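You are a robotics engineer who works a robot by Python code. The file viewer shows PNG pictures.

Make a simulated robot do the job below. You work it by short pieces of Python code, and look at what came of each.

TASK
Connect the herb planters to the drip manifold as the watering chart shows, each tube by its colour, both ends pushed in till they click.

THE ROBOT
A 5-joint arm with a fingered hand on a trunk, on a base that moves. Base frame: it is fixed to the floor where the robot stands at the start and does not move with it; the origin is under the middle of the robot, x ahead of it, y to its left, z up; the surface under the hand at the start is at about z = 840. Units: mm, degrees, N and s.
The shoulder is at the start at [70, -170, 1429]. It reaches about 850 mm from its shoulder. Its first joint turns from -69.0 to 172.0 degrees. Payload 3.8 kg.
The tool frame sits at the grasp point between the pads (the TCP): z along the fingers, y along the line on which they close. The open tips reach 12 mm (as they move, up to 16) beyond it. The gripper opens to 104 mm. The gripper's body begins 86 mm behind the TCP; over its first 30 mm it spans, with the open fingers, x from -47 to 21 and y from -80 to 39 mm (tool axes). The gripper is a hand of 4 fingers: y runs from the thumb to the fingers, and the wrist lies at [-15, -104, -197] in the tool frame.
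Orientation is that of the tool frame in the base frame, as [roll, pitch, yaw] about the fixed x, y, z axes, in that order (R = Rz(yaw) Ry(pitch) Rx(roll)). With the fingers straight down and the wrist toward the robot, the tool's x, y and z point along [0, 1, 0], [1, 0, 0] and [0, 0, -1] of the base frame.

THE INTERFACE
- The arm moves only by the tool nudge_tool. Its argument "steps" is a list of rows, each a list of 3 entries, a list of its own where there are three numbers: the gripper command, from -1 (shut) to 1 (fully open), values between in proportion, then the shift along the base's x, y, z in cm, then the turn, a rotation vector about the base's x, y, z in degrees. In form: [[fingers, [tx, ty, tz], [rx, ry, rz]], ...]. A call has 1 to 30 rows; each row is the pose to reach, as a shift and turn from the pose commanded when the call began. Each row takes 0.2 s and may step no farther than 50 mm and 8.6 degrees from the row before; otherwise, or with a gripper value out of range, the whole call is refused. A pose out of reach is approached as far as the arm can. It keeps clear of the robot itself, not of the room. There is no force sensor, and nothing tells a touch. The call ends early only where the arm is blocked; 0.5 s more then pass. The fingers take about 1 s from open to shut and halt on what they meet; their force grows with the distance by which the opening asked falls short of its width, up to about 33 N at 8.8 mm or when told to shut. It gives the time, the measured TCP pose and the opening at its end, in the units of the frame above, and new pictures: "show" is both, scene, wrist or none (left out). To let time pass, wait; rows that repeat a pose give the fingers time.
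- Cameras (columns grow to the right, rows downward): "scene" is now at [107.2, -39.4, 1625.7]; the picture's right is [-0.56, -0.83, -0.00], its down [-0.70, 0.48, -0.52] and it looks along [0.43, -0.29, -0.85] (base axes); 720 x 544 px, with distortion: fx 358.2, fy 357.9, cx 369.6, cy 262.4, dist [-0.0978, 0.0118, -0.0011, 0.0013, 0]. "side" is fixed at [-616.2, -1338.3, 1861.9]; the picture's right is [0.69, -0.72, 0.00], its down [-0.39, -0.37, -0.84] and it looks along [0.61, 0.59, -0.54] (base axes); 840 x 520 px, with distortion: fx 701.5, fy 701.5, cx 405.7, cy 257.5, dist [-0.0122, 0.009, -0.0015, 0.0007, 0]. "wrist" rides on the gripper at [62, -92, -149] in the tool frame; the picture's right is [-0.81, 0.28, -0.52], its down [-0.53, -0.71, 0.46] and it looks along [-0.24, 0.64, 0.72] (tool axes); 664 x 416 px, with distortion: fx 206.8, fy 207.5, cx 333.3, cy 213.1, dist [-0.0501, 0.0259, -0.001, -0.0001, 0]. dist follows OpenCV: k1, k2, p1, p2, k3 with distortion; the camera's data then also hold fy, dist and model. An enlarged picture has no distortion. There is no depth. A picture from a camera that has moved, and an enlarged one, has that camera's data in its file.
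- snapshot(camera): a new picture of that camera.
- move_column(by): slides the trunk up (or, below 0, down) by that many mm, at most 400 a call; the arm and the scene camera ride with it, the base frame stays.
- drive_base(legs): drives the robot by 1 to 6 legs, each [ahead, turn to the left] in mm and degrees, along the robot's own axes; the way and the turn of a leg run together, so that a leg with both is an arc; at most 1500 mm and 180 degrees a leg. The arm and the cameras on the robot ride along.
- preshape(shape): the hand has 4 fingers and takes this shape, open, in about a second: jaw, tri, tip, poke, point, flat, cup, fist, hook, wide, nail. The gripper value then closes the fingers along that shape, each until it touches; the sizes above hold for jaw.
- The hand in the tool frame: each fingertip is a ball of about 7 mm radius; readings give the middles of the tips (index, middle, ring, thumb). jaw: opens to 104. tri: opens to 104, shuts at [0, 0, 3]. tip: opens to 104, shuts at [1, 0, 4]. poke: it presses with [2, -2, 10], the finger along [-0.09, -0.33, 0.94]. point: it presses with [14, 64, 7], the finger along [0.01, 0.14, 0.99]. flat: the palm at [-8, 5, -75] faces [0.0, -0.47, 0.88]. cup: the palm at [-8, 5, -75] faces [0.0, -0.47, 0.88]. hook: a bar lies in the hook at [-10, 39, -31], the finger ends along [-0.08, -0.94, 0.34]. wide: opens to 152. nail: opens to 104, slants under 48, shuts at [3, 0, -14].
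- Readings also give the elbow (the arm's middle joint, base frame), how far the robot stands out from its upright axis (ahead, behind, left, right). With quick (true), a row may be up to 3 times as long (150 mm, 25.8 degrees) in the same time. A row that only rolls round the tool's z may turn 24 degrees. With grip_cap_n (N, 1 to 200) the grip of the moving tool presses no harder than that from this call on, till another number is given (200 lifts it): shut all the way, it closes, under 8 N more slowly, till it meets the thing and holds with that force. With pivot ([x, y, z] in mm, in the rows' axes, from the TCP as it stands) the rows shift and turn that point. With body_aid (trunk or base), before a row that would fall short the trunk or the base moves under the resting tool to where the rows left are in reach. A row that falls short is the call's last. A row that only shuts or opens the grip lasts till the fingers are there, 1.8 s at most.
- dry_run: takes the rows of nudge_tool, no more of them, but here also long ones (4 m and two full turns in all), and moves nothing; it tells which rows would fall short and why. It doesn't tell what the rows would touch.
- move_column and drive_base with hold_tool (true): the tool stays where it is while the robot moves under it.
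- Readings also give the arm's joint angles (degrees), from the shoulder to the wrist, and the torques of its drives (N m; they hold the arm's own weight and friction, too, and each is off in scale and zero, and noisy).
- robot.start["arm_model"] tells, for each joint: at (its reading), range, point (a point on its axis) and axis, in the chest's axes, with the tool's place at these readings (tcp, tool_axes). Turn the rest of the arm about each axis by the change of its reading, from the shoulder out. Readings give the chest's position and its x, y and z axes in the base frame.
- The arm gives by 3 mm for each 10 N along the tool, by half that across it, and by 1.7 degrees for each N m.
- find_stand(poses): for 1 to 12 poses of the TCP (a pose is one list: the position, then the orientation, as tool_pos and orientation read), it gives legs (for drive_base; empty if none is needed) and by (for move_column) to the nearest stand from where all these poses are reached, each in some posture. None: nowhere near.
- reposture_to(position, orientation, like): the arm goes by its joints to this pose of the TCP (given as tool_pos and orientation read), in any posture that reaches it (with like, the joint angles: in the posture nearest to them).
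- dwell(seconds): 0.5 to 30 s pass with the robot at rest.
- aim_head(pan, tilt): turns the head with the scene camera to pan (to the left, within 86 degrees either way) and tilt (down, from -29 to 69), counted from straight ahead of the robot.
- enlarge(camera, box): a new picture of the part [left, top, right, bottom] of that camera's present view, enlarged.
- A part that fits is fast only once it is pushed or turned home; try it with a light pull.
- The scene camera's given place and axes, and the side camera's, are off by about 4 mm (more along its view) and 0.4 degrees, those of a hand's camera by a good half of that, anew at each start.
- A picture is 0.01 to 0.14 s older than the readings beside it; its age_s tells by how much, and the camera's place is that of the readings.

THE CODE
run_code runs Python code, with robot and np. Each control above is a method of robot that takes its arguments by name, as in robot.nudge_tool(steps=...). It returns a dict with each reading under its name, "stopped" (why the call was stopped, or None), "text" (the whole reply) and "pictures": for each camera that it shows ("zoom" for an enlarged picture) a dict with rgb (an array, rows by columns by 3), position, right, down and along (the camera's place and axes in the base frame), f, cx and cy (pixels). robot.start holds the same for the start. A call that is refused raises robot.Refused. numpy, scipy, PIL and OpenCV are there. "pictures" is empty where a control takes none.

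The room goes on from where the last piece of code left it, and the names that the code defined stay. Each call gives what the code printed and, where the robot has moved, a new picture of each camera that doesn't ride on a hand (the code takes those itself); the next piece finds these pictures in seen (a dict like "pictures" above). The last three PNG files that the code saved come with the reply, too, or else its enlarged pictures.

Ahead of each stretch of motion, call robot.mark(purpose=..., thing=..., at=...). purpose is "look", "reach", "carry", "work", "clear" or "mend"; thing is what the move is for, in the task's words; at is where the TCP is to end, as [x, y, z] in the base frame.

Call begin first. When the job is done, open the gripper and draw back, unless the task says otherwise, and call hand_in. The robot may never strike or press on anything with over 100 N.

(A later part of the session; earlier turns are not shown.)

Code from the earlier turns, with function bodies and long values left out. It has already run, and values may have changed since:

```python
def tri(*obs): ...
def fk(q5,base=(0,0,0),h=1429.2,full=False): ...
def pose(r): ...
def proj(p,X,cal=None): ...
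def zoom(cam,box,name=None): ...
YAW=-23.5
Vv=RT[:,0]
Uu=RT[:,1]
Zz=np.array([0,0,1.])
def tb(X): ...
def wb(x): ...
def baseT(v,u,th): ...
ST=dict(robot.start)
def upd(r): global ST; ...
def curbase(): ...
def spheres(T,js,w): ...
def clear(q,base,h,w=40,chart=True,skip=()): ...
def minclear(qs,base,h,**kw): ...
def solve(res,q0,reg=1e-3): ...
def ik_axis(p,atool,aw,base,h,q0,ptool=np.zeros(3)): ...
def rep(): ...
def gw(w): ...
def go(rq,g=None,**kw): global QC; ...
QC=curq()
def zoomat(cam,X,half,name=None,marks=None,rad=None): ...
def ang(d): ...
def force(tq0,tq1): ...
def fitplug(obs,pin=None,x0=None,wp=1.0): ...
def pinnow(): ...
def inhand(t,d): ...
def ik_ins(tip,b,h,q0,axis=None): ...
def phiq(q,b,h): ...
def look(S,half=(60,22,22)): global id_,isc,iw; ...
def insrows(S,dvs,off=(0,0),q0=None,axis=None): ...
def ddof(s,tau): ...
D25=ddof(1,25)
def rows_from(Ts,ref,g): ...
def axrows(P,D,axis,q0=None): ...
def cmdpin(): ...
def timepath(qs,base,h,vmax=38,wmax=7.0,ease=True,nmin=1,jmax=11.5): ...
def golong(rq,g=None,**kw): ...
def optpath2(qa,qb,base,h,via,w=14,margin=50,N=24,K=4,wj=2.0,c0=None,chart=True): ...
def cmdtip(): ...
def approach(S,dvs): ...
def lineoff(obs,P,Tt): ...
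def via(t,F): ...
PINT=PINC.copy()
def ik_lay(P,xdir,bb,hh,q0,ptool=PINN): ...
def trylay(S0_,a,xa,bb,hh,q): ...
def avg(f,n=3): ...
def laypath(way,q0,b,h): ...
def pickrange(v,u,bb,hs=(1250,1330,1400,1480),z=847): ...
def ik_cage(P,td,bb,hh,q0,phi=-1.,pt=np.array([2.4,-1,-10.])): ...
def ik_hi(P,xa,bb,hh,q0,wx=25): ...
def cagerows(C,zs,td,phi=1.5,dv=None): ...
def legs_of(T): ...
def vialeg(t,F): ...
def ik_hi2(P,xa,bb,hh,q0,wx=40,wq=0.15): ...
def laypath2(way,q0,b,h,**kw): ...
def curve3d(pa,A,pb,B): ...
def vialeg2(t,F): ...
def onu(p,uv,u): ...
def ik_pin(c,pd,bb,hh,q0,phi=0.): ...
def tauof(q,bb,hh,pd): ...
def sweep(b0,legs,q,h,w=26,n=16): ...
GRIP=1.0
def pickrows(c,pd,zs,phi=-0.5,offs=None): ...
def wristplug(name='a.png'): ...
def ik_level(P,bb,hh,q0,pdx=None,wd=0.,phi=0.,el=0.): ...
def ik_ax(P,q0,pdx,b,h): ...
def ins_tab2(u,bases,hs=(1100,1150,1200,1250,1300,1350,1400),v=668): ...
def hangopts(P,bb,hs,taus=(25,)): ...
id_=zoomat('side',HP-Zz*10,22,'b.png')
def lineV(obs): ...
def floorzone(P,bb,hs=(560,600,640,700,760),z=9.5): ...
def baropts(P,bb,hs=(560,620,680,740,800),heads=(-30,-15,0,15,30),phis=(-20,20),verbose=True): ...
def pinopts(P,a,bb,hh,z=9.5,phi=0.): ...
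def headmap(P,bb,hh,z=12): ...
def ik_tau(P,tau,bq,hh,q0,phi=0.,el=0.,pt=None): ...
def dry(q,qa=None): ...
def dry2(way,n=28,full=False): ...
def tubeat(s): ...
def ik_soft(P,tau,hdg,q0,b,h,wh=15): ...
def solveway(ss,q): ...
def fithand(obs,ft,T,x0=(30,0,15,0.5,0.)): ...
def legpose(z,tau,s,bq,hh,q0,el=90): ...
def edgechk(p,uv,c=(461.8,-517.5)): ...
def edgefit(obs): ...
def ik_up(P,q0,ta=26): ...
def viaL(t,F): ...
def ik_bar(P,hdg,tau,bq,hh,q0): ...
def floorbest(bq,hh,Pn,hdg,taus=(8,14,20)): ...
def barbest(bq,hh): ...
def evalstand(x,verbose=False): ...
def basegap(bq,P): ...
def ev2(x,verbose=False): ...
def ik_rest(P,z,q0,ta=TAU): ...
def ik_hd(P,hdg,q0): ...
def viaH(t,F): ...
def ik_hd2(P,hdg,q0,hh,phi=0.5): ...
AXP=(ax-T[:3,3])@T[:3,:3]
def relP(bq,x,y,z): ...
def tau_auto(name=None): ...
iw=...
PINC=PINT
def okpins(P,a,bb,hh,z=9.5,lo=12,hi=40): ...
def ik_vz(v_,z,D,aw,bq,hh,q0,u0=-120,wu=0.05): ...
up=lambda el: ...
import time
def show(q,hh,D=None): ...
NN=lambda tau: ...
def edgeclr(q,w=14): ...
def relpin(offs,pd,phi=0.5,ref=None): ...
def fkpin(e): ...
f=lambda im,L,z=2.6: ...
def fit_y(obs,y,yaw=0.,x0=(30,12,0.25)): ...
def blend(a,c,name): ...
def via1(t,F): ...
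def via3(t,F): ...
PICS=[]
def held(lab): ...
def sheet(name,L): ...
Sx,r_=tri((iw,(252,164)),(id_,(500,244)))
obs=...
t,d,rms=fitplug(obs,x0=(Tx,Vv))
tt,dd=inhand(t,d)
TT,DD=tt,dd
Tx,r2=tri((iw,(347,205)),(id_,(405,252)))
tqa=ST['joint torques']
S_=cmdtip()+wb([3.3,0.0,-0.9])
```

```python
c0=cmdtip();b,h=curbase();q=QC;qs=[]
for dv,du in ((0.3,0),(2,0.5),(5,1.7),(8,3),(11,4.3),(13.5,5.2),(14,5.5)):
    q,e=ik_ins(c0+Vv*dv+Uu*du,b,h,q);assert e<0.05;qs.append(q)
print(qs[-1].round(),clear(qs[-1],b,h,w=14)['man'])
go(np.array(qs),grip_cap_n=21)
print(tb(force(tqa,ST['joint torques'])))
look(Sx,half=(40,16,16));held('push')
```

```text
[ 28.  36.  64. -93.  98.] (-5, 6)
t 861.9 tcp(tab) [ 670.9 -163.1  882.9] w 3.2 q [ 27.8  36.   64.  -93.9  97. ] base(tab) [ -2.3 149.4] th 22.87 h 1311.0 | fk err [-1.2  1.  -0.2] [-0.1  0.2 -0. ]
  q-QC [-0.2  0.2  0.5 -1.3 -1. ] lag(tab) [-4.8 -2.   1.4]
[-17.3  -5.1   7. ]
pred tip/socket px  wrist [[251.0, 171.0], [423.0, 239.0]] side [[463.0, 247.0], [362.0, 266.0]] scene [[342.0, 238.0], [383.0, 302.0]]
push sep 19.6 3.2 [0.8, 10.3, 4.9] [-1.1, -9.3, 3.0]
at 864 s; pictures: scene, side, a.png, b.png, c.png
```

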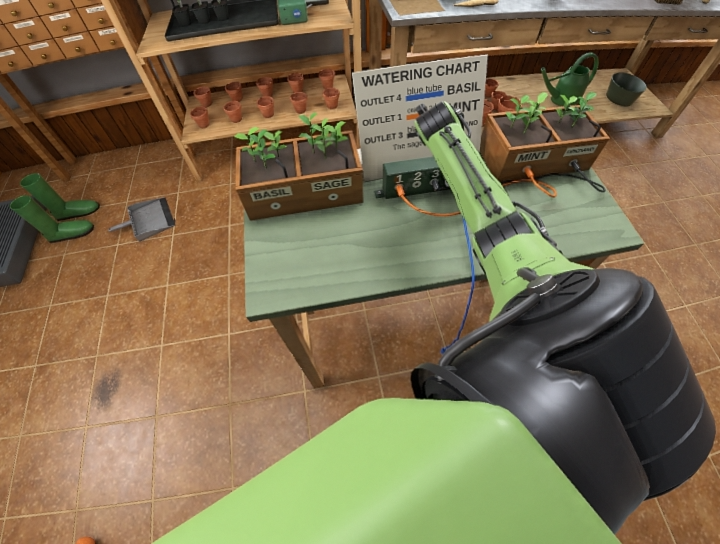

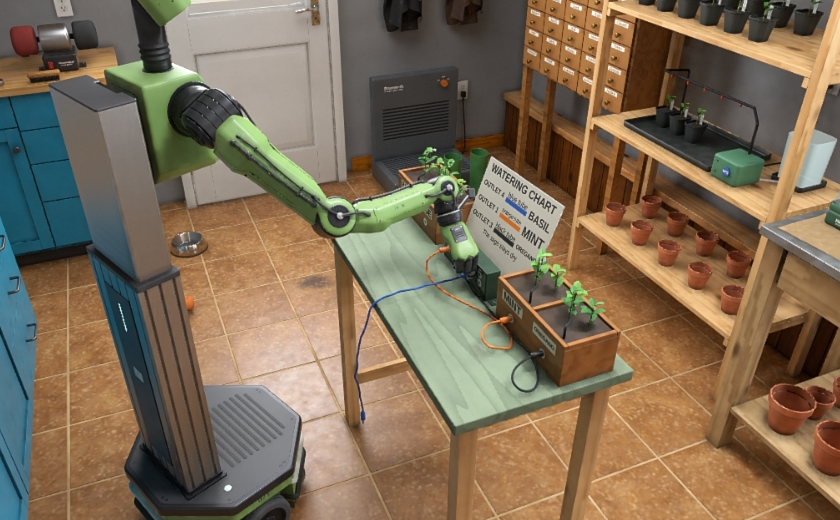

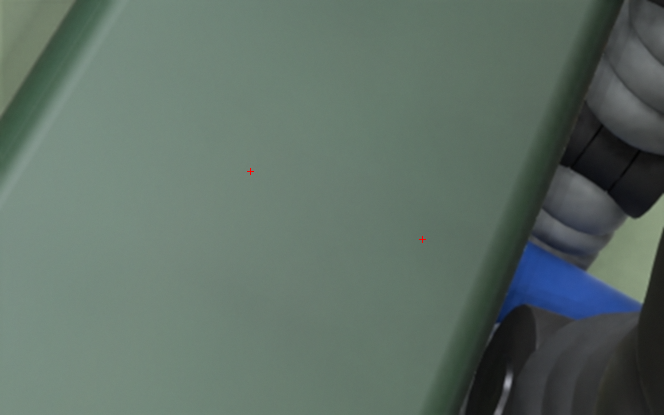

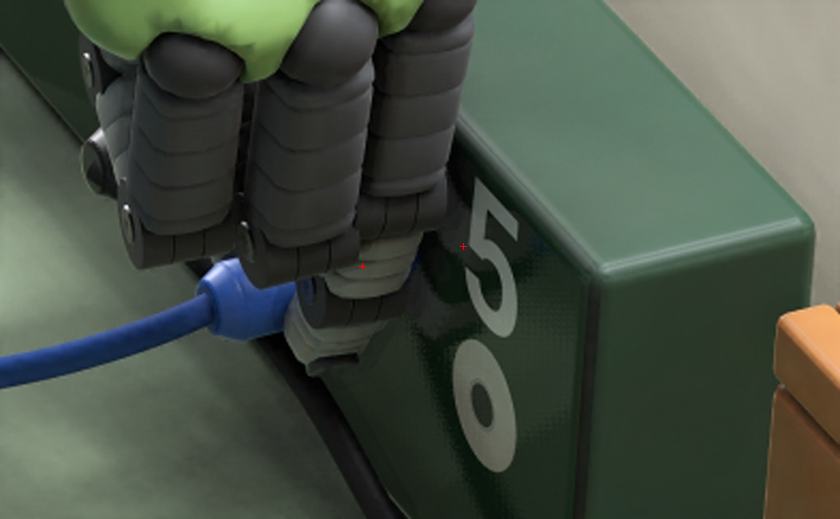

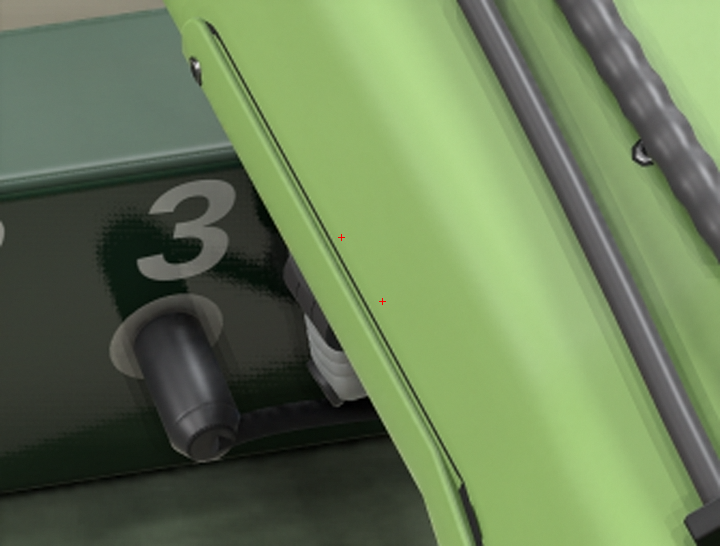

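```python
c0=cmdtip();b,h=curbase();q=QC;qs=[]
for dv,du in ((-3,-1.5),(-7,-3),(-10,-4),(-11,-4.3)):
    q,e=ik_ins(c0+Vv*dv+Uu*du,b,h,q);assert e<0.05;qs.append(q)
go(np.array(qs))
print(tb(force(tqa,ST['joint torques'])))
id_=zoomat('side',Sx,22,'a.png',np.array([Sx,Sx-28.5*Vv]));print(proj(id_,[Sx,Sx-28.5*Vv]))
iw=zoomat('wrist',Sx,45,'b.png')
```

```text
t 864.9 tcp(tab) [ 667.2 -163.4  883.6] w 3.3 q [ 25.3  36.5  67.8 -94.6  98. ] base(tab) [  0.3 149. ] th 22.96 h 1310.7 | fk err [-0.1  0.6  0.9] [-0.1 -0.  -0. ]
  q-QC [ 0.1  0.1  0.6 -0.4 -1. ] lag(tab) [0.5 1.3 3.5]
[ 6.1 -1.4 -1.9]
[[423.7 259.2]
 [268.4 296.5]]
at 866 s; pictures: scene, side, a.png, b.png
```

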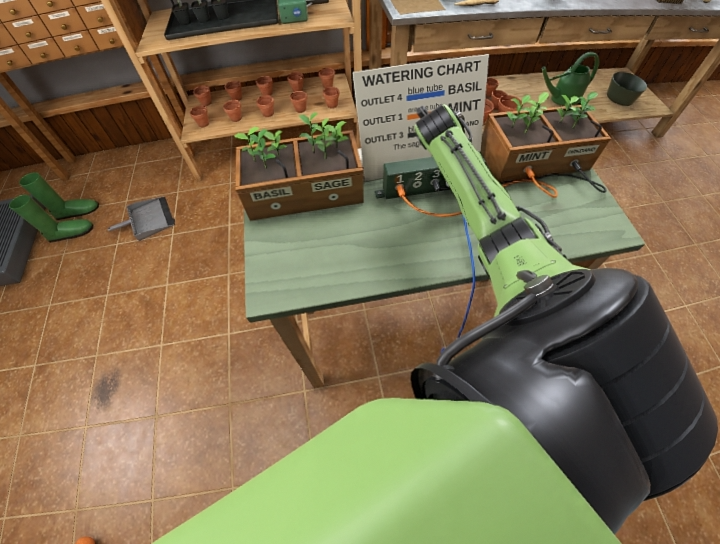

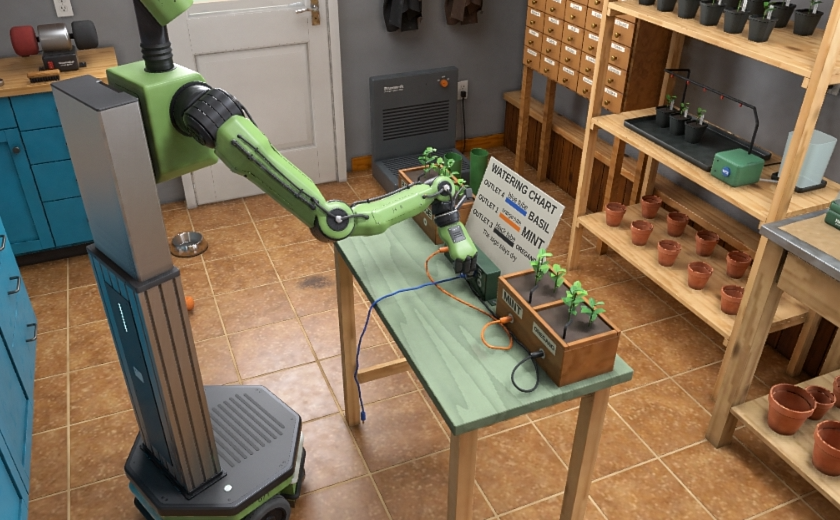

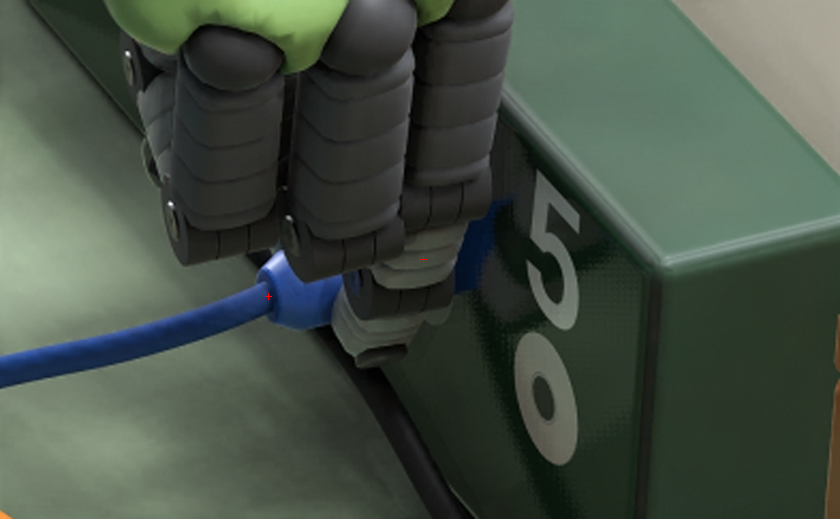

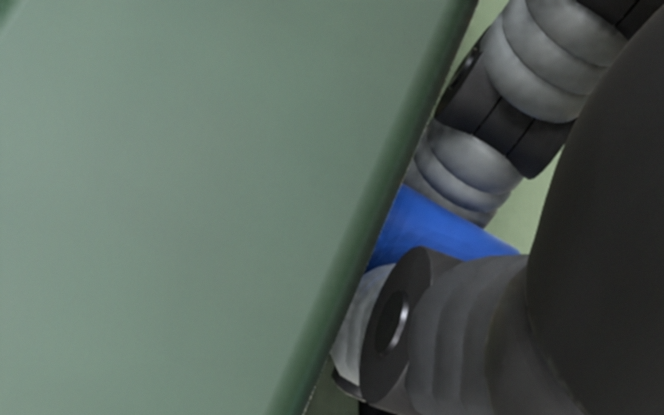

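```python
zs_=zoom('side',[322,385,402,435],'a.png');zc_=zoom('scene',[410,320,480,373],'b.png');zw_=zoom('side',[310,260,480,440],'c.png')
```

```text
at 870 s; pictures: a.png, b.png, c.png
```

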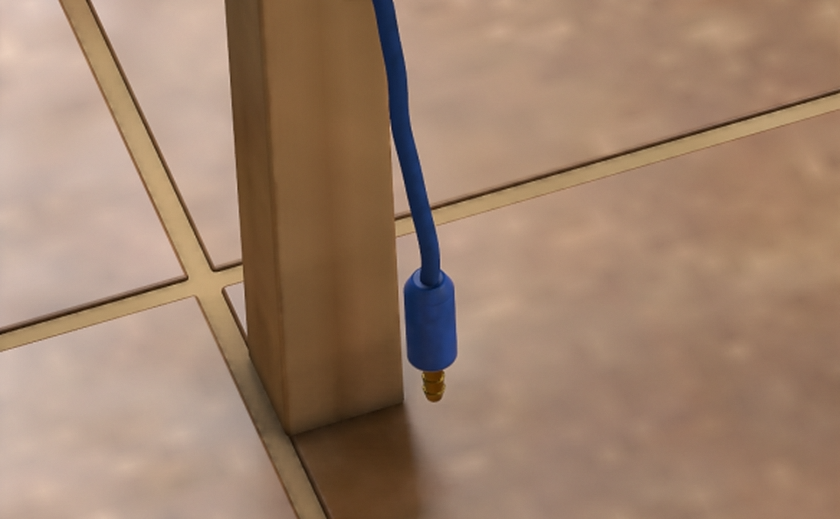

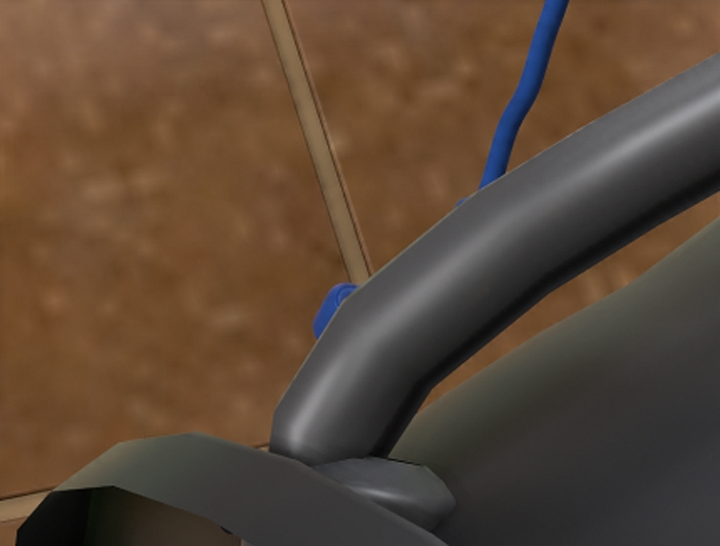

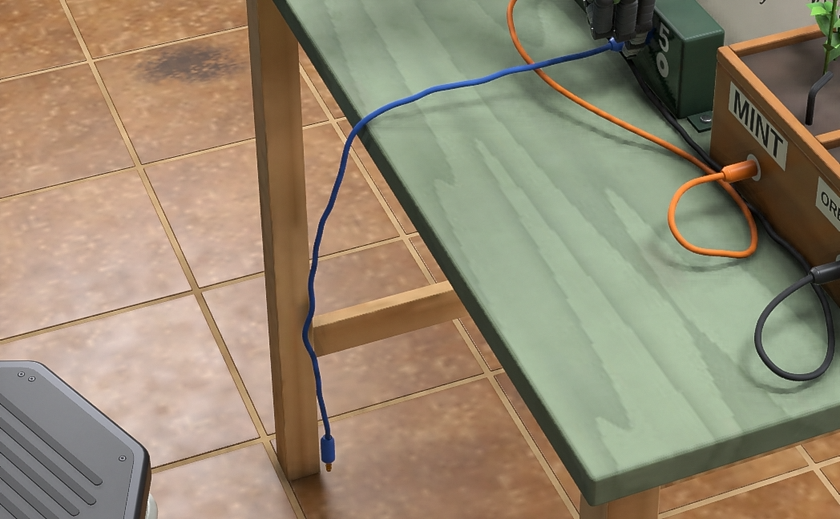

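```python
Rr,r_=tri((zs_,(430,277)),(zc_,(346,296)));print(tb(Rr),r_)
PH=Rr-Zz*11;print('pinch',tb(PH))
print(D25)
for bb in [(0,149.5,23),(0,149.5,35),(0,149.5,45),(0,149.5,10)]:
    hangopts(PH,bb,(950,1000,1050,1100))
DD_,TT_=DD,TT
DD=ddof(1,25);TT=PINC+34*DD
ins_tab2(261,[(0,149.5,23),(0,149.5,35),(0,149.5,45),(0,149.5,55),(0,149.5,65),(60,200,45),(60,230,55),(25,400,25)],hs=(1200,1300,1400),v=664)
DD,TT=DD_,TT_
```

```text
[ 390.4 -126.   474.7] [0.9, 0.9]
pinch [ 390.4 -126.   463.7]
[0.9 0.  0.4]
(0, 149.5, 23)
   h950 tau25 q [-52  54  83  50 -43] approach 19 tab (228, 14)
   h1000 tau25 q [-46  42  79  43 -45] approach 5 tab (263, 14)
   h1050 tau25 q [-38  32  70  41 -48] approach -5 tab (276, 14)
   h1100 tau25 q [-29  25  55  46 -52] approach -12 tab (272, 14)
(0, 149.5, 35)
   h950 tau25 q [-58  54  68  69 -47] approach 34 tab (172, 13)
   h1000 tau25 q [-50  43  63  63 -47] approach 21 tab (206, 14)
   h1050 tau25 q [-42  34  54  61 -48] approach 10 tab (226, 14)
   h1100 tau25 q [-30  27  37  65 -49] approach 1 tab (226, 13)
(0, 149.5, 45)
   h950 tau25 q [-60  49  56  81 -50] approach 42 tab (139, 13)
   h1000 tau25 q [-51  40  49  78 -49] approach 29 tab (170, 13)
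   h1050 tau25 q [-40  33  36  78 -49] approach 18 tab (186, 13)
(0, 149.5, 10)
   h950 tau25 q [-43  41 101  18 -44] approach -10 tab (282, 1)
   h1000 tau25 q [-37  29  93  17 -50] approach -20 tab (284, 3)
   h1050 tau25 q [-31  22  81  21 -55] approach -25 tab (283, 3)
   h1100 tau25 q [-23  17  65  29 -58] approach -29 tab (282, 3)
(0, 149.5, 23)
   h1200 phi -47 q [  35    1   89 -103  130] cond 0.28  tab (18, 11) pl (9, 7)
   h1300 phi -47 q [ 29   1  78 -86 130] cond 0.3  tab (18, 11) pl (9, 7)
   h1400 phi -47 q [ 29   1  58 -66 130] cond 0.38  tab (17, 11) pl (9, 7)
(0, 149.5, 35)
   h1200 phi -37 q [  32   14   95 -111  135] cond 0.28  tab (22, 7) pl (9, 7)
   h1300 phi -38 q [ 25  13  85 -94 137] cond 0.27  tab (22, 7) pl (9, 7)
   h1400 phi -39 q [ 22  11  68 -74 138] cond 0.31  tab (22, 7) pl (9, 7)
(0, 149.5, 45)
   h1300 phi -28 q [  20   23   88 -101  142] cond 0.25  tab (24, 7) pl (9, 7)
   h1400 phi -31 q [ 18  20  72 -81 145] cond 0.28  tab (24, 7) pl (9, 7)
(0, 149.5, 55)
   h1300 phi -15 q [  16   32   88 -108  146] cond 0.24  tab (27, 7) pl (9, 7)
   h1400 phi -20 q [ 13  28  73 -88 151] cond 0.27  tab (26, 7) pl (9, 7)
(0, 149.5, 65)
   h1400 phi -8 q [  9  35  70 -95 155] cond 0.29  tab (29, 7) pl (9, 7)
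(60, 200, 45)
   h1300 phi -23 q [   8   25  104 -109  145] cond 0.27  tab (25, 7) pl (9, 7)
   h1400 phi -27 q [  4  22  90 -88 148] cond 0.33  tab (24, 7) pl (9, 7)
(60, 230, 55)
   h1400 phi -12 q [ -3  32  91 -97 155] cond 0.29  tab (28, 7) pl (9, 7)
(25, 400, 25)
   h1300 phi -19 q [ 13  26  96 -98 123] cond 0.23  tab (27, 7) pl (9, 7)
   h1400 phi -23 q [ 11  23  80 -79 126] cond 0.26  tab (26, 7) pl (9, 7)
at 870 s; pictures: none, as the robot has not moved
```

```python
ANC=wb([654,-163,878.]);SB=wb([682.5,261,878.]);T25=PINC+34*D25
for th in (42,48,54):
    bb=baseT(0,149.5,th);bq=bb;print('== th',th)
    hangopts(PH,(0,149.5,th),(980,1010,1040))
    for hh in (1350,1400):
        q,e=ik_axis(SB-Vv*28,D25,Vv,bb,hh,[15,25,80,-95,145],T25);print(' pre',hh,q.round(),e.round(2),'phi %.0f'%phiq(q,bb,hh))
        q2,e=ik_axis(SB+Vv*28,D25,Vv,bb,hh,q,T25);print('   push',q2.round(),e.round(2))
        def res(x):
            T=fk(x,bb,hh);p=tb(T[:3,3]);return np.r_[p-[600,425,893],0.25*(x-q),3*max(0,10-x[1]),60*(T[:3,:3]@D25)[2]]
        qo,e=solve(res,q);print('   over',end=' ');show(qo,hh,D25)
```

```text
== th 42
(0, 149.5, 42)
   h980 tau25 q [-54  45  56  75 -48] approach 32 tab (168, 13)
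   h1010 tau25 q [-49  40  52  73 -48] approach 25 tab (185, 13)
   h1040 tau25 q [-44  35  45  73 -48] approach 19 tab (196, 13)
 pre 1350 [ 13.  17.  91. -92. 145.] 0.0 phi -34
   push [ 22.  19.  77. -88. 141.] 0.0
   over [ 25   5  78 -82 116] pin [603. 425. 892.] el 2 hdg 30 phi -39 tab 40 min 40 base 692 floor 877
 pre 1400 [ 12.  16.  83. -82. 145.] 0.0 phi -36
   push [ 21.  18.  68. -77. 142.] 0.0
   over [ 25   5  68 -72 117] pin [603. 425. 892.] el 2 hdg 30 phi -40 tab 40 min 40 base 692 floor 877
== th 48
(0, 149.5, 48)
   h980 tau25 q [-54  42  48  83 -50] approach 36 tab (151, 13)
   h1010 tau25 q [-49  37  41  82 -49] approach 29 tab (166, 13)
   h1040 tau25 q [-42  33  32  83 -49] approach 22 tab (175, 13)
 pre 1350 [ 10.  22.  92. -97. 149.] 0.0 phi -28
   push [ 19.  24.  78. -92. 144.] 0.0
   over [ 21   9  83 -85 144] pin [602. 427. 892.] el 0 hdg 9 phi -44 tab 43 min 43 base 688 floor 875
 pre 1400 [  9.  21.  84. -86. 150.] 0.0 phi -30
   push [ 18.  23.  70. -82. 146.] 0.0
   over [ 20   9  74 -75 142] pin [602. 427. 892.] el 1 hdg 10 phi -44 tab 42 min 42 base 689 floor 875
== th 54
(0, 149.5, 54)
   h980 tau25 q [-53  38  37  91 -51] approach 38 tab (140, 13)
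   h1010 tau25 q [-46  34  28  92 -50] approach 31 tab (150, 12)
 pre 1350 [   8.   28.   92. -102.  152.] 0.0 phi -20
   push [ 16.  29.  79. -97. 147.] 0.0
   over [ 19  15  85 -90 151] pin [602. 428. 892.] el 0 hdg 5 phi -40 tab 47 min 47 base 697 floor 876
 pre 1400 [  7.  26.  84. -91. 154.] 0.0 phi -23
   push [ 15.  27.  70. -86. 149.] 0.0
   over [ 18  14  77 -80 153] pin [602. 428. 892.] el 0 hdg 4 phi -42 tab 47 min 47 base 696 floor 876
at 870 s; pictures: none, as the robot has not moved
```

```python
b,h=curbase();TH2=50;bb=baseT(0,149.5,TH2);hp=1000
qg,e=ik_axis(PH,D25,-Zz,bb,hp,[-50,38,40,86,-50],PINT);Tg=fk(qg,bb,hp);apd=Tg[:3,2].copy();apd[2]=0;apd/=np.linalg.norm(apd)
qh,e2=ik_axis(PH-apd*60,D25,-Zz,bb,hp,qg,PINT);print(qg.round(),e,qh.round(),e2,ang(apd))
T=fk(QC,b,h);zt=T[:3,2]
c0=cmdpin();rl=axrows([c0,c0-zt*12-Vv*2,c0-zt*35-Vv*10,c0-zt*55-Vv*25],DD,Vv)
BT=np.array([wb(x) for x in [[654,-163,878],[600,-150,868],[540,-135,852],[480,-115,845],[432,-102,842],[415,-105,780],[405,-110,700],[395,-120,600],[390,-126,475]]])
BT=np.vstack([np.linspace(a,c,4) for a,c in zip(BT,BT[1:])])
def tubegap(T,js,w=27):
    X,r=spheres(T,js,w);return (np.linalg.norm(X[:,None]-BT[None],axis=2)-r[:,None]).min()
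def viaT(t,F): return np.array([2*max(0,min(70,45+200*ti)-tubegap(T,js)) for ti,(T,js) in zip(t,F)])
P=optpath2(rl[-1],qh,b,h,viaT,w=27,N=26,K=4)
rq=timepath(np.vstack([QC,rl[1:],P[1:]]),b,h)
bq=b
for q in rq[::2]: print('%3.0f'%tubegap(*fk(q,b,h,True)),end=' ');show(q,h,D25)
print(len(rq),{k:v for k,v in minclear(P,b,h,w=27).items() if v[0]<100})
for th in (23,35,50):
    b_=baseT(0,149.5,th);print(th,[(min(v[0] for v in clear(qh,b_,hh,w=27).values()),round(tubegap(*fk(qh,b_,hh,True)))) for hh in (1311,1200,1100,1000)])
d=robot.dry_run(steps=rows_from([fk(x,b,h) for x in rq[-30:]],fk(QC,b,h),[GRIP]*len(rq[-30:])));print(d['text'][:300])
```

```text
[-50.  38.  40.  85. -50.] 6.029045543275922e-07 [-51.  33.  32.  92. -53.] 1.2368036815015511e-05 32.13489451115201
 20 [ 24  38  72 -98  99] pin [ 661. -165.  895.] el -17 hdg 1 phi -4 tab 48 min 11 base 772 floor 888
 52 [  17   41   88 -108   98] pin [ 624. -171.  931.] el -19 hdg 3 phi 2 tab 85 min 49 base 768 floor 925
 58 [   7   44   98 -108   91] pin [ 584. -177.  930.] el -25 hdg 12 phi 7 tab 82 min 82 base 764 floor 922
 69 [  -3   48  108 -109   85] pin [ 542. -180.  928.] el -32 hdg 21 phi 10 tab 79 min 79 base 747 floor 919
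 79 [ -13   51  116 -108   79] pin [ 498. -182.  922.] el -40 hdg 31 phi 11 tab 73 min 73 base 724 floor 913
 87 [ -23   54  123 -105   75] pin [ 454. -183.  913.] el -47 hdg 43 phi 9 tab 65 min 65 base 700 floor 905
 93 [ -33   57  128 -100   71] pin [ 413. -184.  900.] el -54 hdg 59 phi 3 tab 54 min 54 base 675 floor 893
 86 [-43  59 131 -93  66] pin [ 377. -185.  882.] el -58 hdg 81 phi -4 tab 52 min 52 base 650 floor 873
 70 [-50  61 130 -83  60] pin [ 347. -187.  858.] el -57 hdg 104 phi -11 tab 51 min 51 base 621 floor 847
 71 [-56  62 126 -71  52] pin [ 326. -192.  828.] el -52 hdg 123 phi -18 tab 53 min 53 base 585 floor 816
 77 [-59  61 120 -55  43] pin [ 312. -200.  795.] el -47 hdg 137 phi -22 tab 59 min 59 base 549 floor 782
 89 [-61  59 112 -36  31] pin [ 302. -209.  762.] el -43 hdg 148 phi -21 tab 72 min 72 base 516 floor 750
 99 [-62  56 102 -17  19] pin [ 291. -218.  737.] el -41 hdg 156 phi -17 tab 94 min 94 base 491 floor 725
119 [-62  52  92   4   7] pin [ 276. -227.  721.] el -43 hdg 162 phi -11 tab 121 min 121 base 477 floor 711
151 [-62  48  81  25  -6] pin [ 256. -237.  716.] el -49 hdg 166 phi -4 tab 152 min 152 base 475 floor 708
194 [-60  44  68  45 -20] pin [ 231. -251.  724.] el -59 hdg 168 phi 1 tab 188 min 188 base 483 floor 716
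238 [-57  39  55  65 -33] pin [ 206. -267.  740.] el -70 hdg 168 phi 3 tab 228 min 228 base 500 floor 732
270 [-53  35  40  83 -46] pin [ 178. -278.  761.] el -83 hdg 167 phi 2 tab 254 min 254 base 519 floor 753
286 [-51  33  32  92 -53] pin [ 163. -279.  774.] el -90 hdg -147 phi -0 tab 267 min 267 base 530 floor 755
37 {'table': (47, 7), 'plR': (89, 6), 'man': (38, 7)}
23 [(267, 286), (301, 271), (333, 262), (293, 258)]
35 [(178, 196), (226, 180), (283, 171), (255, 166)]
50 [(86, 85), (145, 72), (174, 61), (187, 58)]
every row is in reach
fingertips at the last pose, as now bent (base frame): [[43.0, -309.0, 776.0], [-12.0, -302.0, 811.0], [-12.0, -304.0, 829.0], [33.0, -329.0, 777.0]]
at 874 s; pictures: scene, side
```

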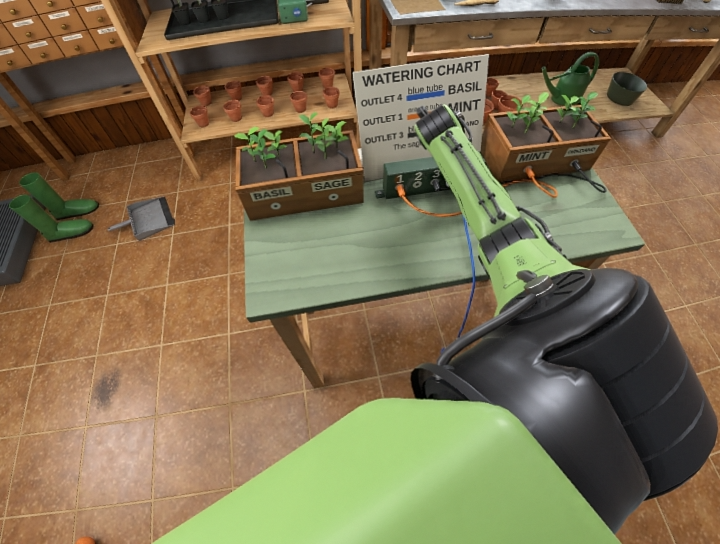

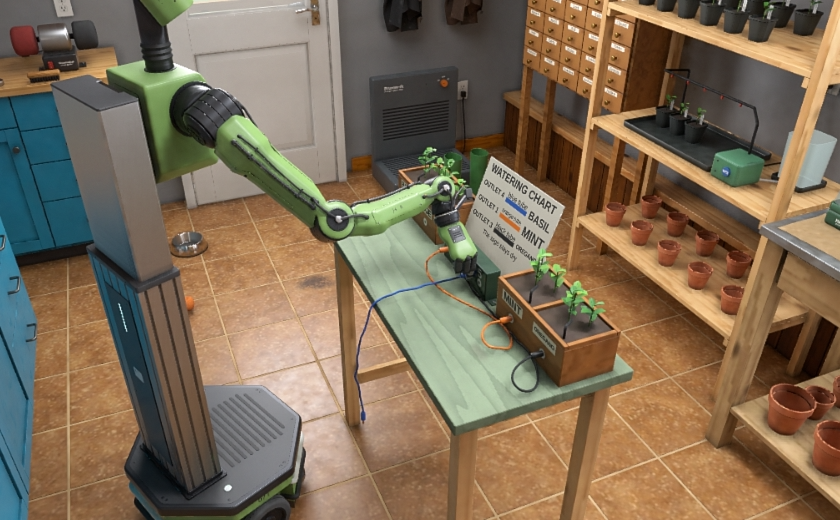

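```python
robot.mark(purpose='clear',thing='blue tube plug in outlet 4',at=fk(rl[-1],b,h)[:3,3].round().tolist())
go(np.vstack([QC,rq[:5]]),g=gw(27))
robot.mark(purpose='reach',thing='free end of the blue tube',at=Tg[:3,3].round().tolist())
golong(rq[5:],g=gw(27))
upd(robot.drive_base(legs=[[0,TH2-(curbase()[0][2]-YAW)]]));rep()
upd(robot.move_column(by=hp-curbase()[1]));rep()
z0=zoomat('side',Sx,22,'c.png',np.array([Sx,Sx-28.5*Vv]))
iw=zoomat('wrist',PH,50,'a.png',np.array([PH,pinnow()]));id_=zoomat('side',PH,30,'b.png',np.array([PH,pinnow()]))
```

```text
t 876.4 tcp(tab) [ 581.3 -175.3  935.4] w 26.4 q [   7.    44.6   98.8 -108.8   89.5] base(tab) [  1.2 150. ] th 22.91 h 1311.0 | fk err [ 1.1 -1.1  1.5] [-0.1 -0.1 -0. ]
  q-QC [-0.1  0.2  0.7 -0.4 -1.1] lag(tab) [-1.4  0.9  2.5]
t 880.4 tcp(tab) [ 313.1 -195.9  800. ] w 26.4 q [-59.4  61.1 120.5 -55.2  41.8] base(tab) [  0.9 150. ] th 22.91 h 1311.0 | fk err [ 0.   0.5 -0.1] [-0.1  0.  -0.1]
  q-QC [-0.1  0.1  0.6 -0.6 -0.9] lag(tab) [-0.8  1.6  2. ]
t 884.2 tcp(tab) [ 158.3 -277.   777.9] w 26.4 q [-50.8  32.7  32.5  92.1 -54.1] base(tab) [ -0.2 149.9] th 22.91 h 1312.9 | fk err [0.4 0.6 1.3] [-0.1  0.1  0.1]
  q-QC [-0.1 -0.2  0.3 -0.1 -1.2] lag(tab) [-0.7  1.3  0.4]
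t 886.1 tcp(tab) [ 336.6 -156.8  779.7] w 26.4 q [-50.9  32.7  32.4  92.2 -54. ] base(tab) [ -0.3 149.6] th 50.30 h 1312.9 | fk err [-0.9  0.2 -0.2] [-0.1  0.  -0. ]
t 890.1 tcp(tab) [ 335.4 -157.1  467.8] w 26.4 q [-50.9  32.7  32.3  92.3 -54.1] base(tab) [ -0.3 149.4] th 50.24 h 1000.3 | fk err [-0.4 -0.7 -0.6] [-0.2 -0.1  0. ]
at 891 s; pictures: scene, side, c.png, a.png, b.png
```

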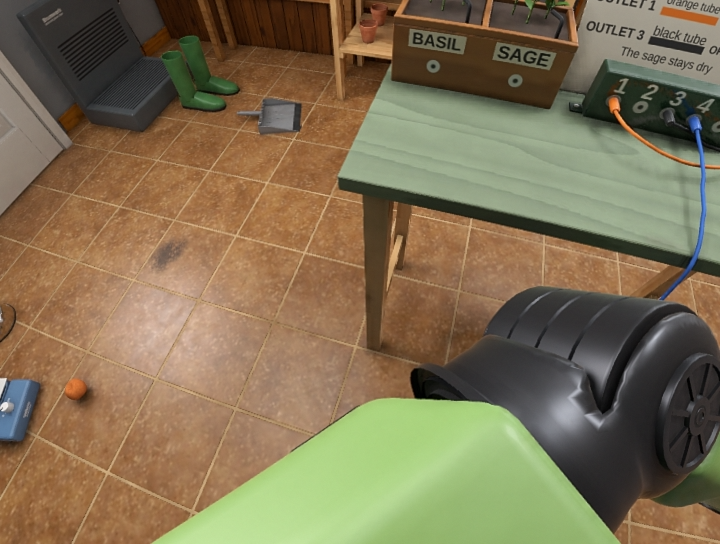

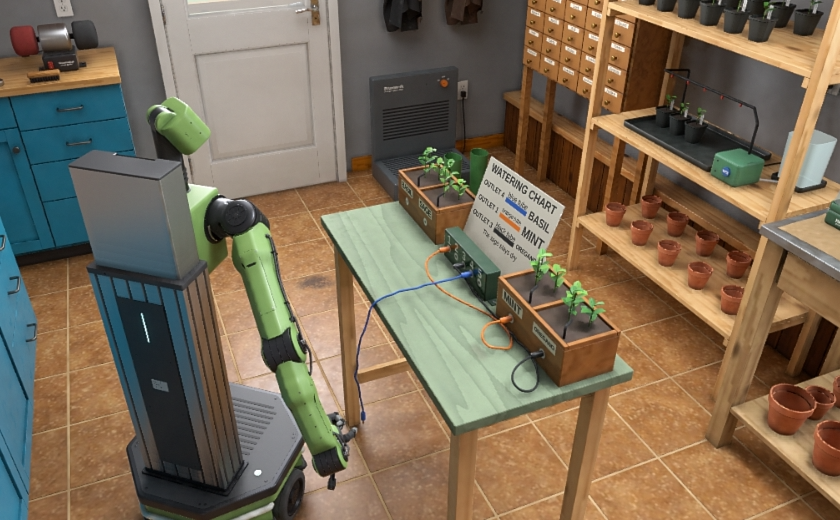

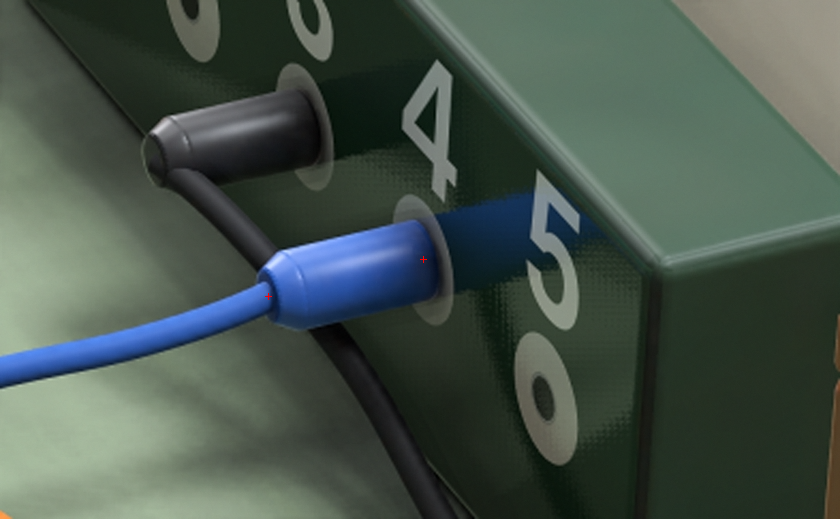

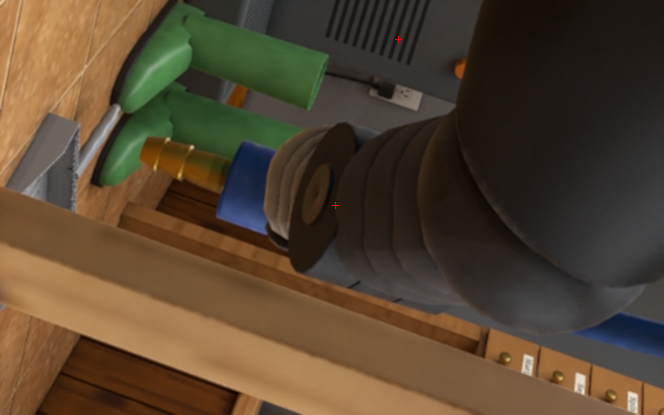

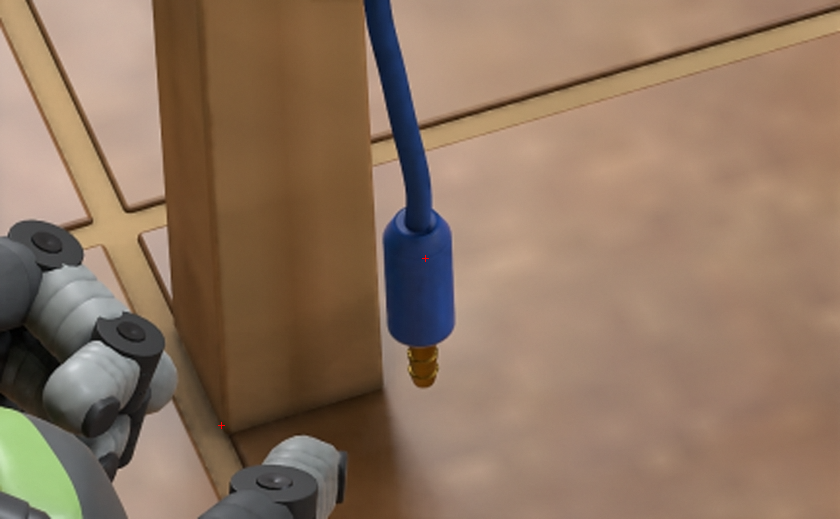

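```python
obs=[(iw,'tip',(143,152)),(iw,'front',(232,178)),(iw,'side',(245,141)),(iw,'side',(218,218)),(iw,'side',(264,234)),(id_,'tip',(424,381)),(id_,'rear',(419,220)),(id_,'side',(384,255)),(id_,'side',(388,325)),(id_,'side',(452,250)),(id_,'side',(455,322))]
t,d,rms=fitplug(obs,x0=(PH-Zz*34,-Zz));print(tb(t),tb(d).round(3),rms)
PH=t-33.5*d;print('pinch',tb(PH))
b,h=curbase();lag=pinnow()-cmdpin();print(tb(lag),ST['fingertips'])
T=pose(ST);zt=T[:3,2]
# offset seen on the grip that held so well: the axis sat 0.8 toward the index and 1.5 outward of the read tip middles
tg=PH-lag-T[:3,:3]@np.array([0,0.3,1.0])
c0=cmdpin()
rq=axrows([c0+(tg-c0)*s for s in (0.2,0.5,0.8,0.96,1)],D25,-Zz)
print(rq[-1].round())
go(rq)
iw=zoomat('wrist',PH,45,'a.png',np.array([PH,pinnow()]));id_=zoomat('side',PH,22,'b.png',np.array([PH,pinnow()]))
```

```text
[ 389.6 -128.5  430.6] [ 0.1  0.1 -1. ] 0.8365437725608235
pinch [ 387.9 -130.6  463.9]
[-2.4  0.8  2.6] [[-0.7, 20.7, 3.8], [-7.6, -3.3, -47.2], [-25.3, -6.9, -56.3], [0.3, -21.2, 3.0]]
[-49.  37.  37.  87. -50.]
t 892.6 tcp(tab) [ 385.8 -131.5  464. ] w 26.4 q [-49.   36.6  36.8  86.9 -50.7] base(tab) [ -0.2 149.3] th 50.24 h 1000.3 | fk err [-2.  -0.7  0.1] [ 0.   0.1 -0.2]
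  q-QC [-0.1 -0.3 -0.   0.2 -1.2] lag(tab) [-2.4 -0.   0.1]
at 893 s; pictures: scene, side, a.png, b.png
```

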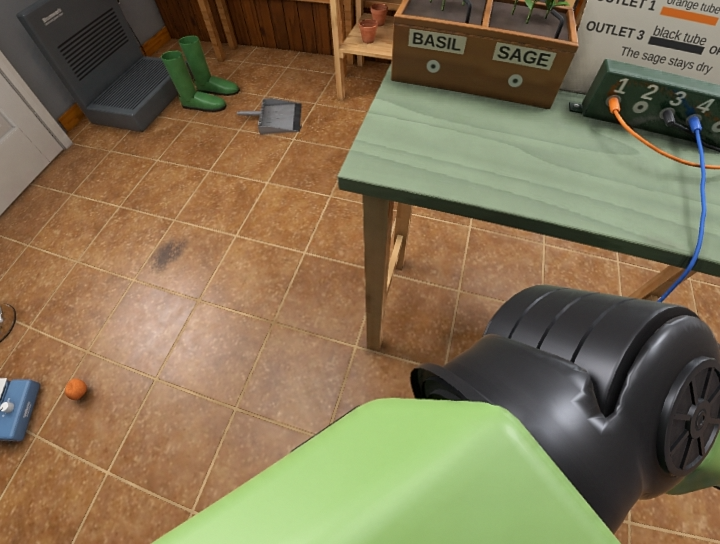

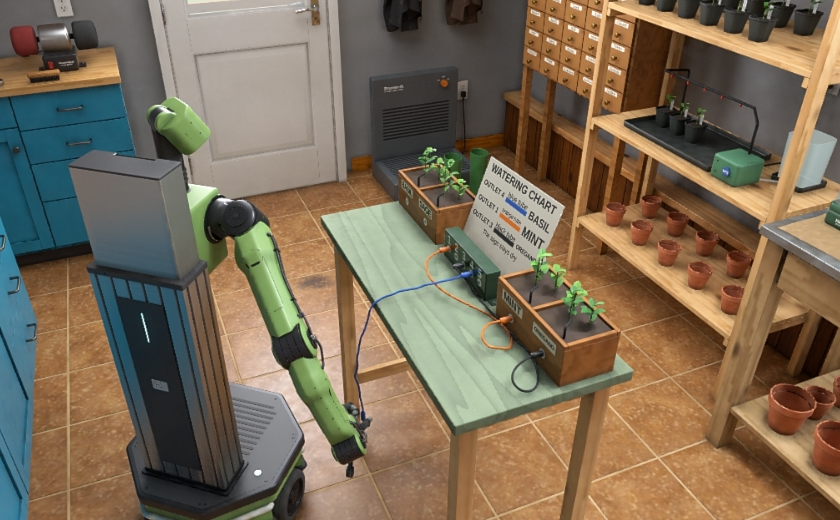

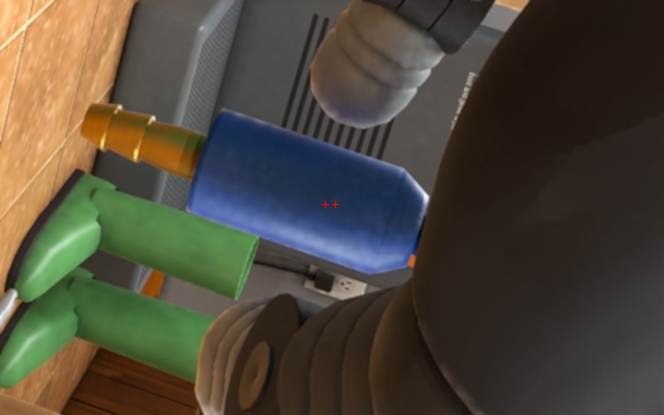

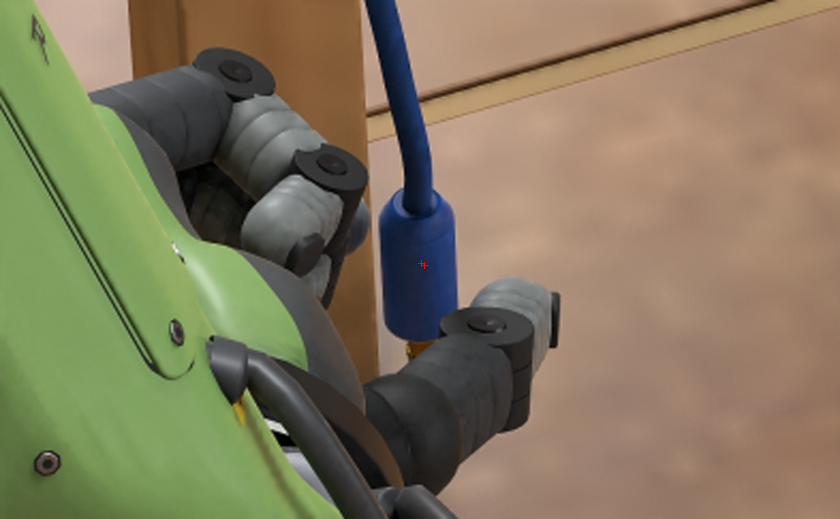

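```python
obs=[(iw,'tip',(85,120)),(iw,'front',(203,158)),(iw,'side',(222,110)),(iw,'side',(403,167)),(iw,'side',(190,210)),(iw,'side',(368,273)),(id_,'rear',(420,203)),(id_,'side',(380,235)),(id_,'side',(384,315)),(id_,'side',(455,230)),(id_,'side',(458,300))]
t,d,rms=fitplug(obs,x0=(t,d));print(tb(t),tb(d).round(3),rms)
tt,dd=inhand(t,d)
print('axis point 33.5 behind tip',tt-33.5*dd,'AXP',AXP)
```

```text
[ 387.  -132.3  431.7] [-0.  -0.1 -1. ] 0.28144906988703583
tip in tool [29.2 -1.  13.8] tau 20.8 yaw -2.2 grip behind tip 31.2 axis off pinch [ 0.3  0.4 -0.7]
axis point 33.5 behind tip [-2.1  0.3  1.9] AXP [-0.4  0.1  6.6]
at 893 s; pictures: none, as the robot has not moved
```

```python
T=pose(ST);n_=T[:3,:3]@NN(21);c0=cmdpin();o=-n_*2.3+Zz*2.0
rq=axrows([c0+o*0.7,c0+o,c0+o,c0+o],D25,-Zz)
go(rq,g=[GRIP,GRIP,GRIP,-1],grip_cap_n=10)
held('A');sheet('a.png',[PICS[2],PICS[-1]])
id_=zoomat('side',PH,22,'b.png',np.array([PH,pinnow()]))
```

```text
t 895.1 tcp(tab) [ 382.4 -134.1  466.5] w 0.0 q [-49.5  36.8  37.1  87.1 -50.9] base(tab) [ -0.2 149.3] th 50.24 h 1000.3 | fk err [ 0.4 -0.3 -0.3] [-0.   0.1  0.1]
  q-QC [-0.1 -0.2 -0.1  0.1 -1.2] lag(tab) [-1.8 -0.2  0.1]
A sep 12.8 0.0 [0.4, 5.3, 3.9] [-0.6, -7.5, 3.4]
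at 895 s; pictures: scene, side, a.png, b.png
```

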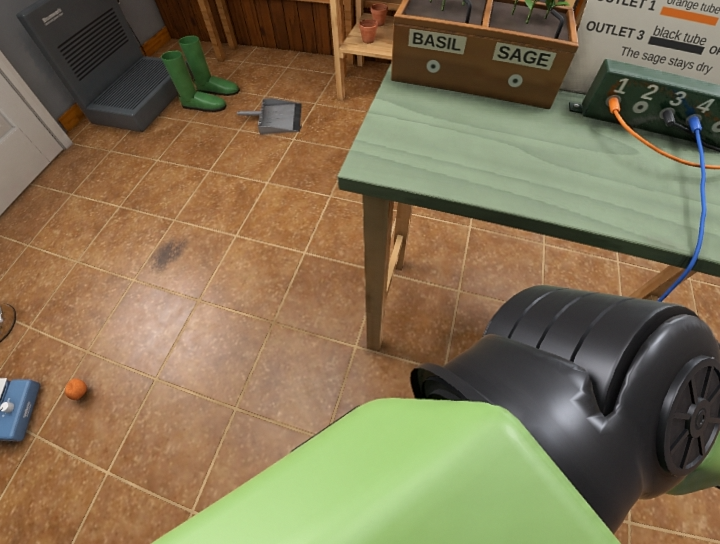

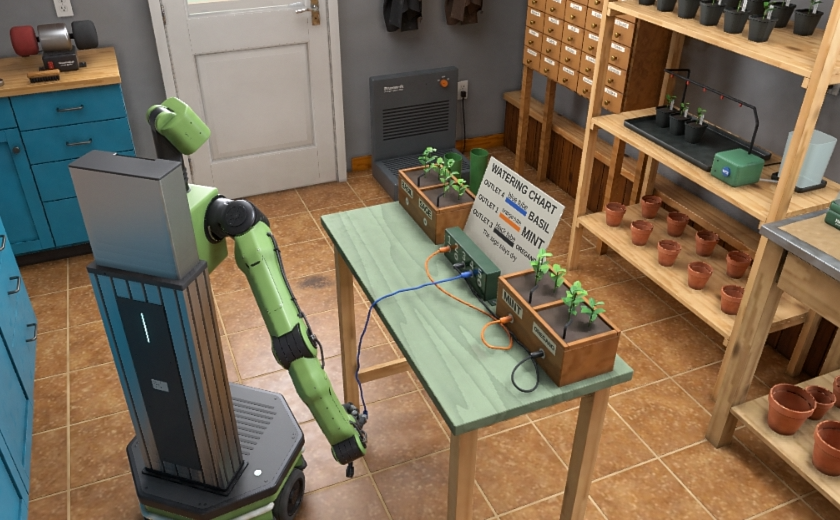

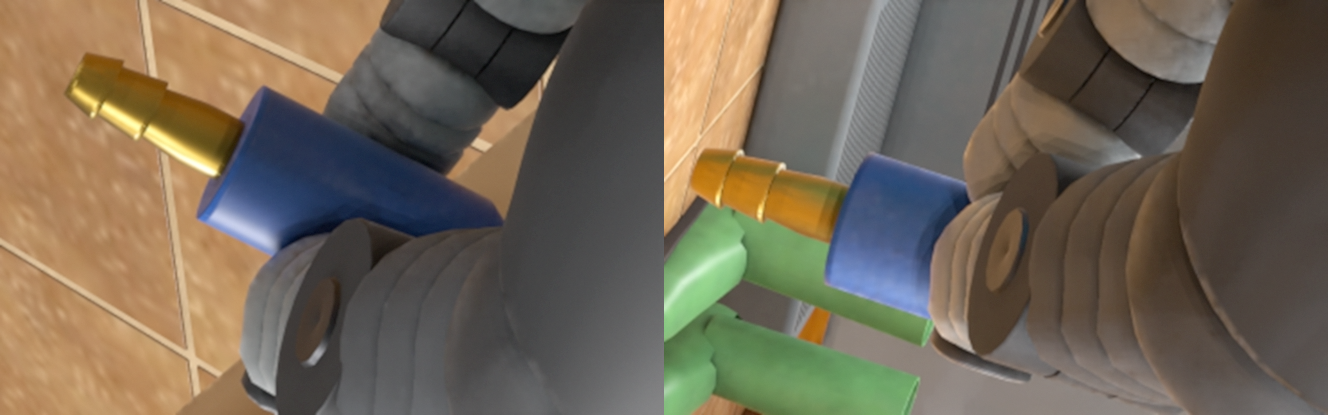

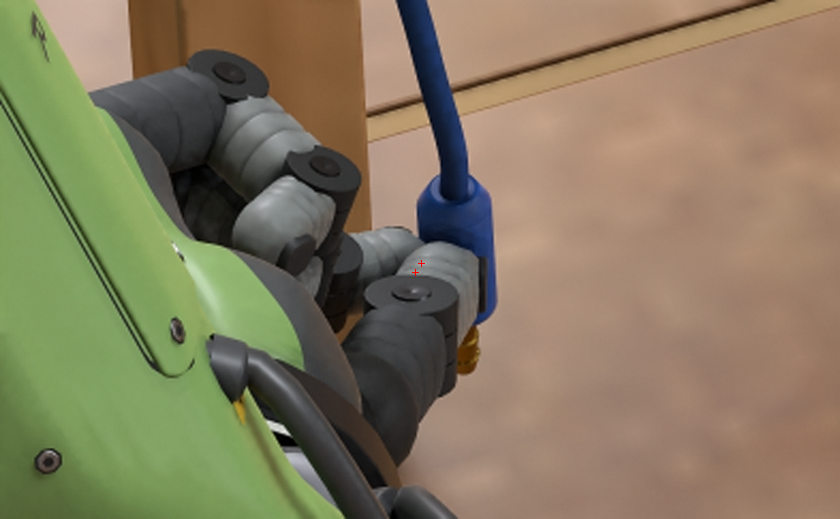

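```python
iw=zoom('wrist',[290,232,358,275])
obs=[(iw,'tip',(30,174)),(iw,'front',(176,212)),(iw,'side',(210,153)),(iw,'side',(298,181)),(iw,'side',(165,284)),(iw,'side',(262,315)),(id_,'rear',(455,189)),(id_,'side',(417,215)),(id_,'side',(493,220)),(id_,'side',(496,300)),(id_,'tip',(466,369))]
t2,d2,rms=fitplug(obs,x0=(t,d));print(tb(t2),tb(d2).round(3),rms)
tt2,dd2=inhand(t2,d2)
T=pose(ST);print('free position in tool',((t-31*d)-T[:3,3])@T[:3,:3],'now',tt2-31*dd2)
```

```text
[ 397.8 -125.9  428.8] [ 0.  0. -1.] 0.4523124350808063
tip in tool [27.2 -0.6 31.4] tau 26.9 yaw 0.3 grip behind tip 36.9 axis off pinch [-5.6  0.3 11. ]
free position in tool [0.8 0.7 7.8] now [-0.5 -0.8 17.3]
at 895 s; pictures: 2324_zoom.png
```

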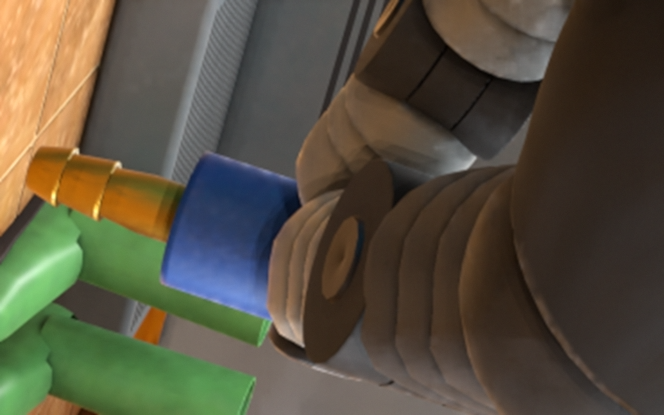

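```python
robot.mark(purpose='mend',thing='free end of the blue tube',at=(pose(ST)[:3,3]+n_*4.5).round().tolist())
c0=cmdpin();o=n_*4.5-Zz*0.5
rq=axrows([c0,c0+o*0.3,c0+o*0.7,c0+o],D25,-Zz)
go(rq,g=gw(25))
time.sleep(3)
iw=zoom('wrist',[290,232,358,275],'a.png');id_=zoomat('side',PH,22,'b.png',np.array([PH,pinnow()]))
```

```text
t 897.0 tcp(tab) [ 387.9 -131.7  466.1] w 26.5 q [-49.2  37.1  37.3  86.8 -50.6] base(tab) [ -0.2 149.3] th 50.24 h 1000.3 | fk err [-0.6  0.1  0.1] [ 0.1 -0.2 -0.1]
  q-QC [-0.  -0.2 -0.1  0.3 -1.2] lag(tab) [-1.2 -0.1  0.9]
at 899 s; pictures: scene, side, a.png, b.png
```

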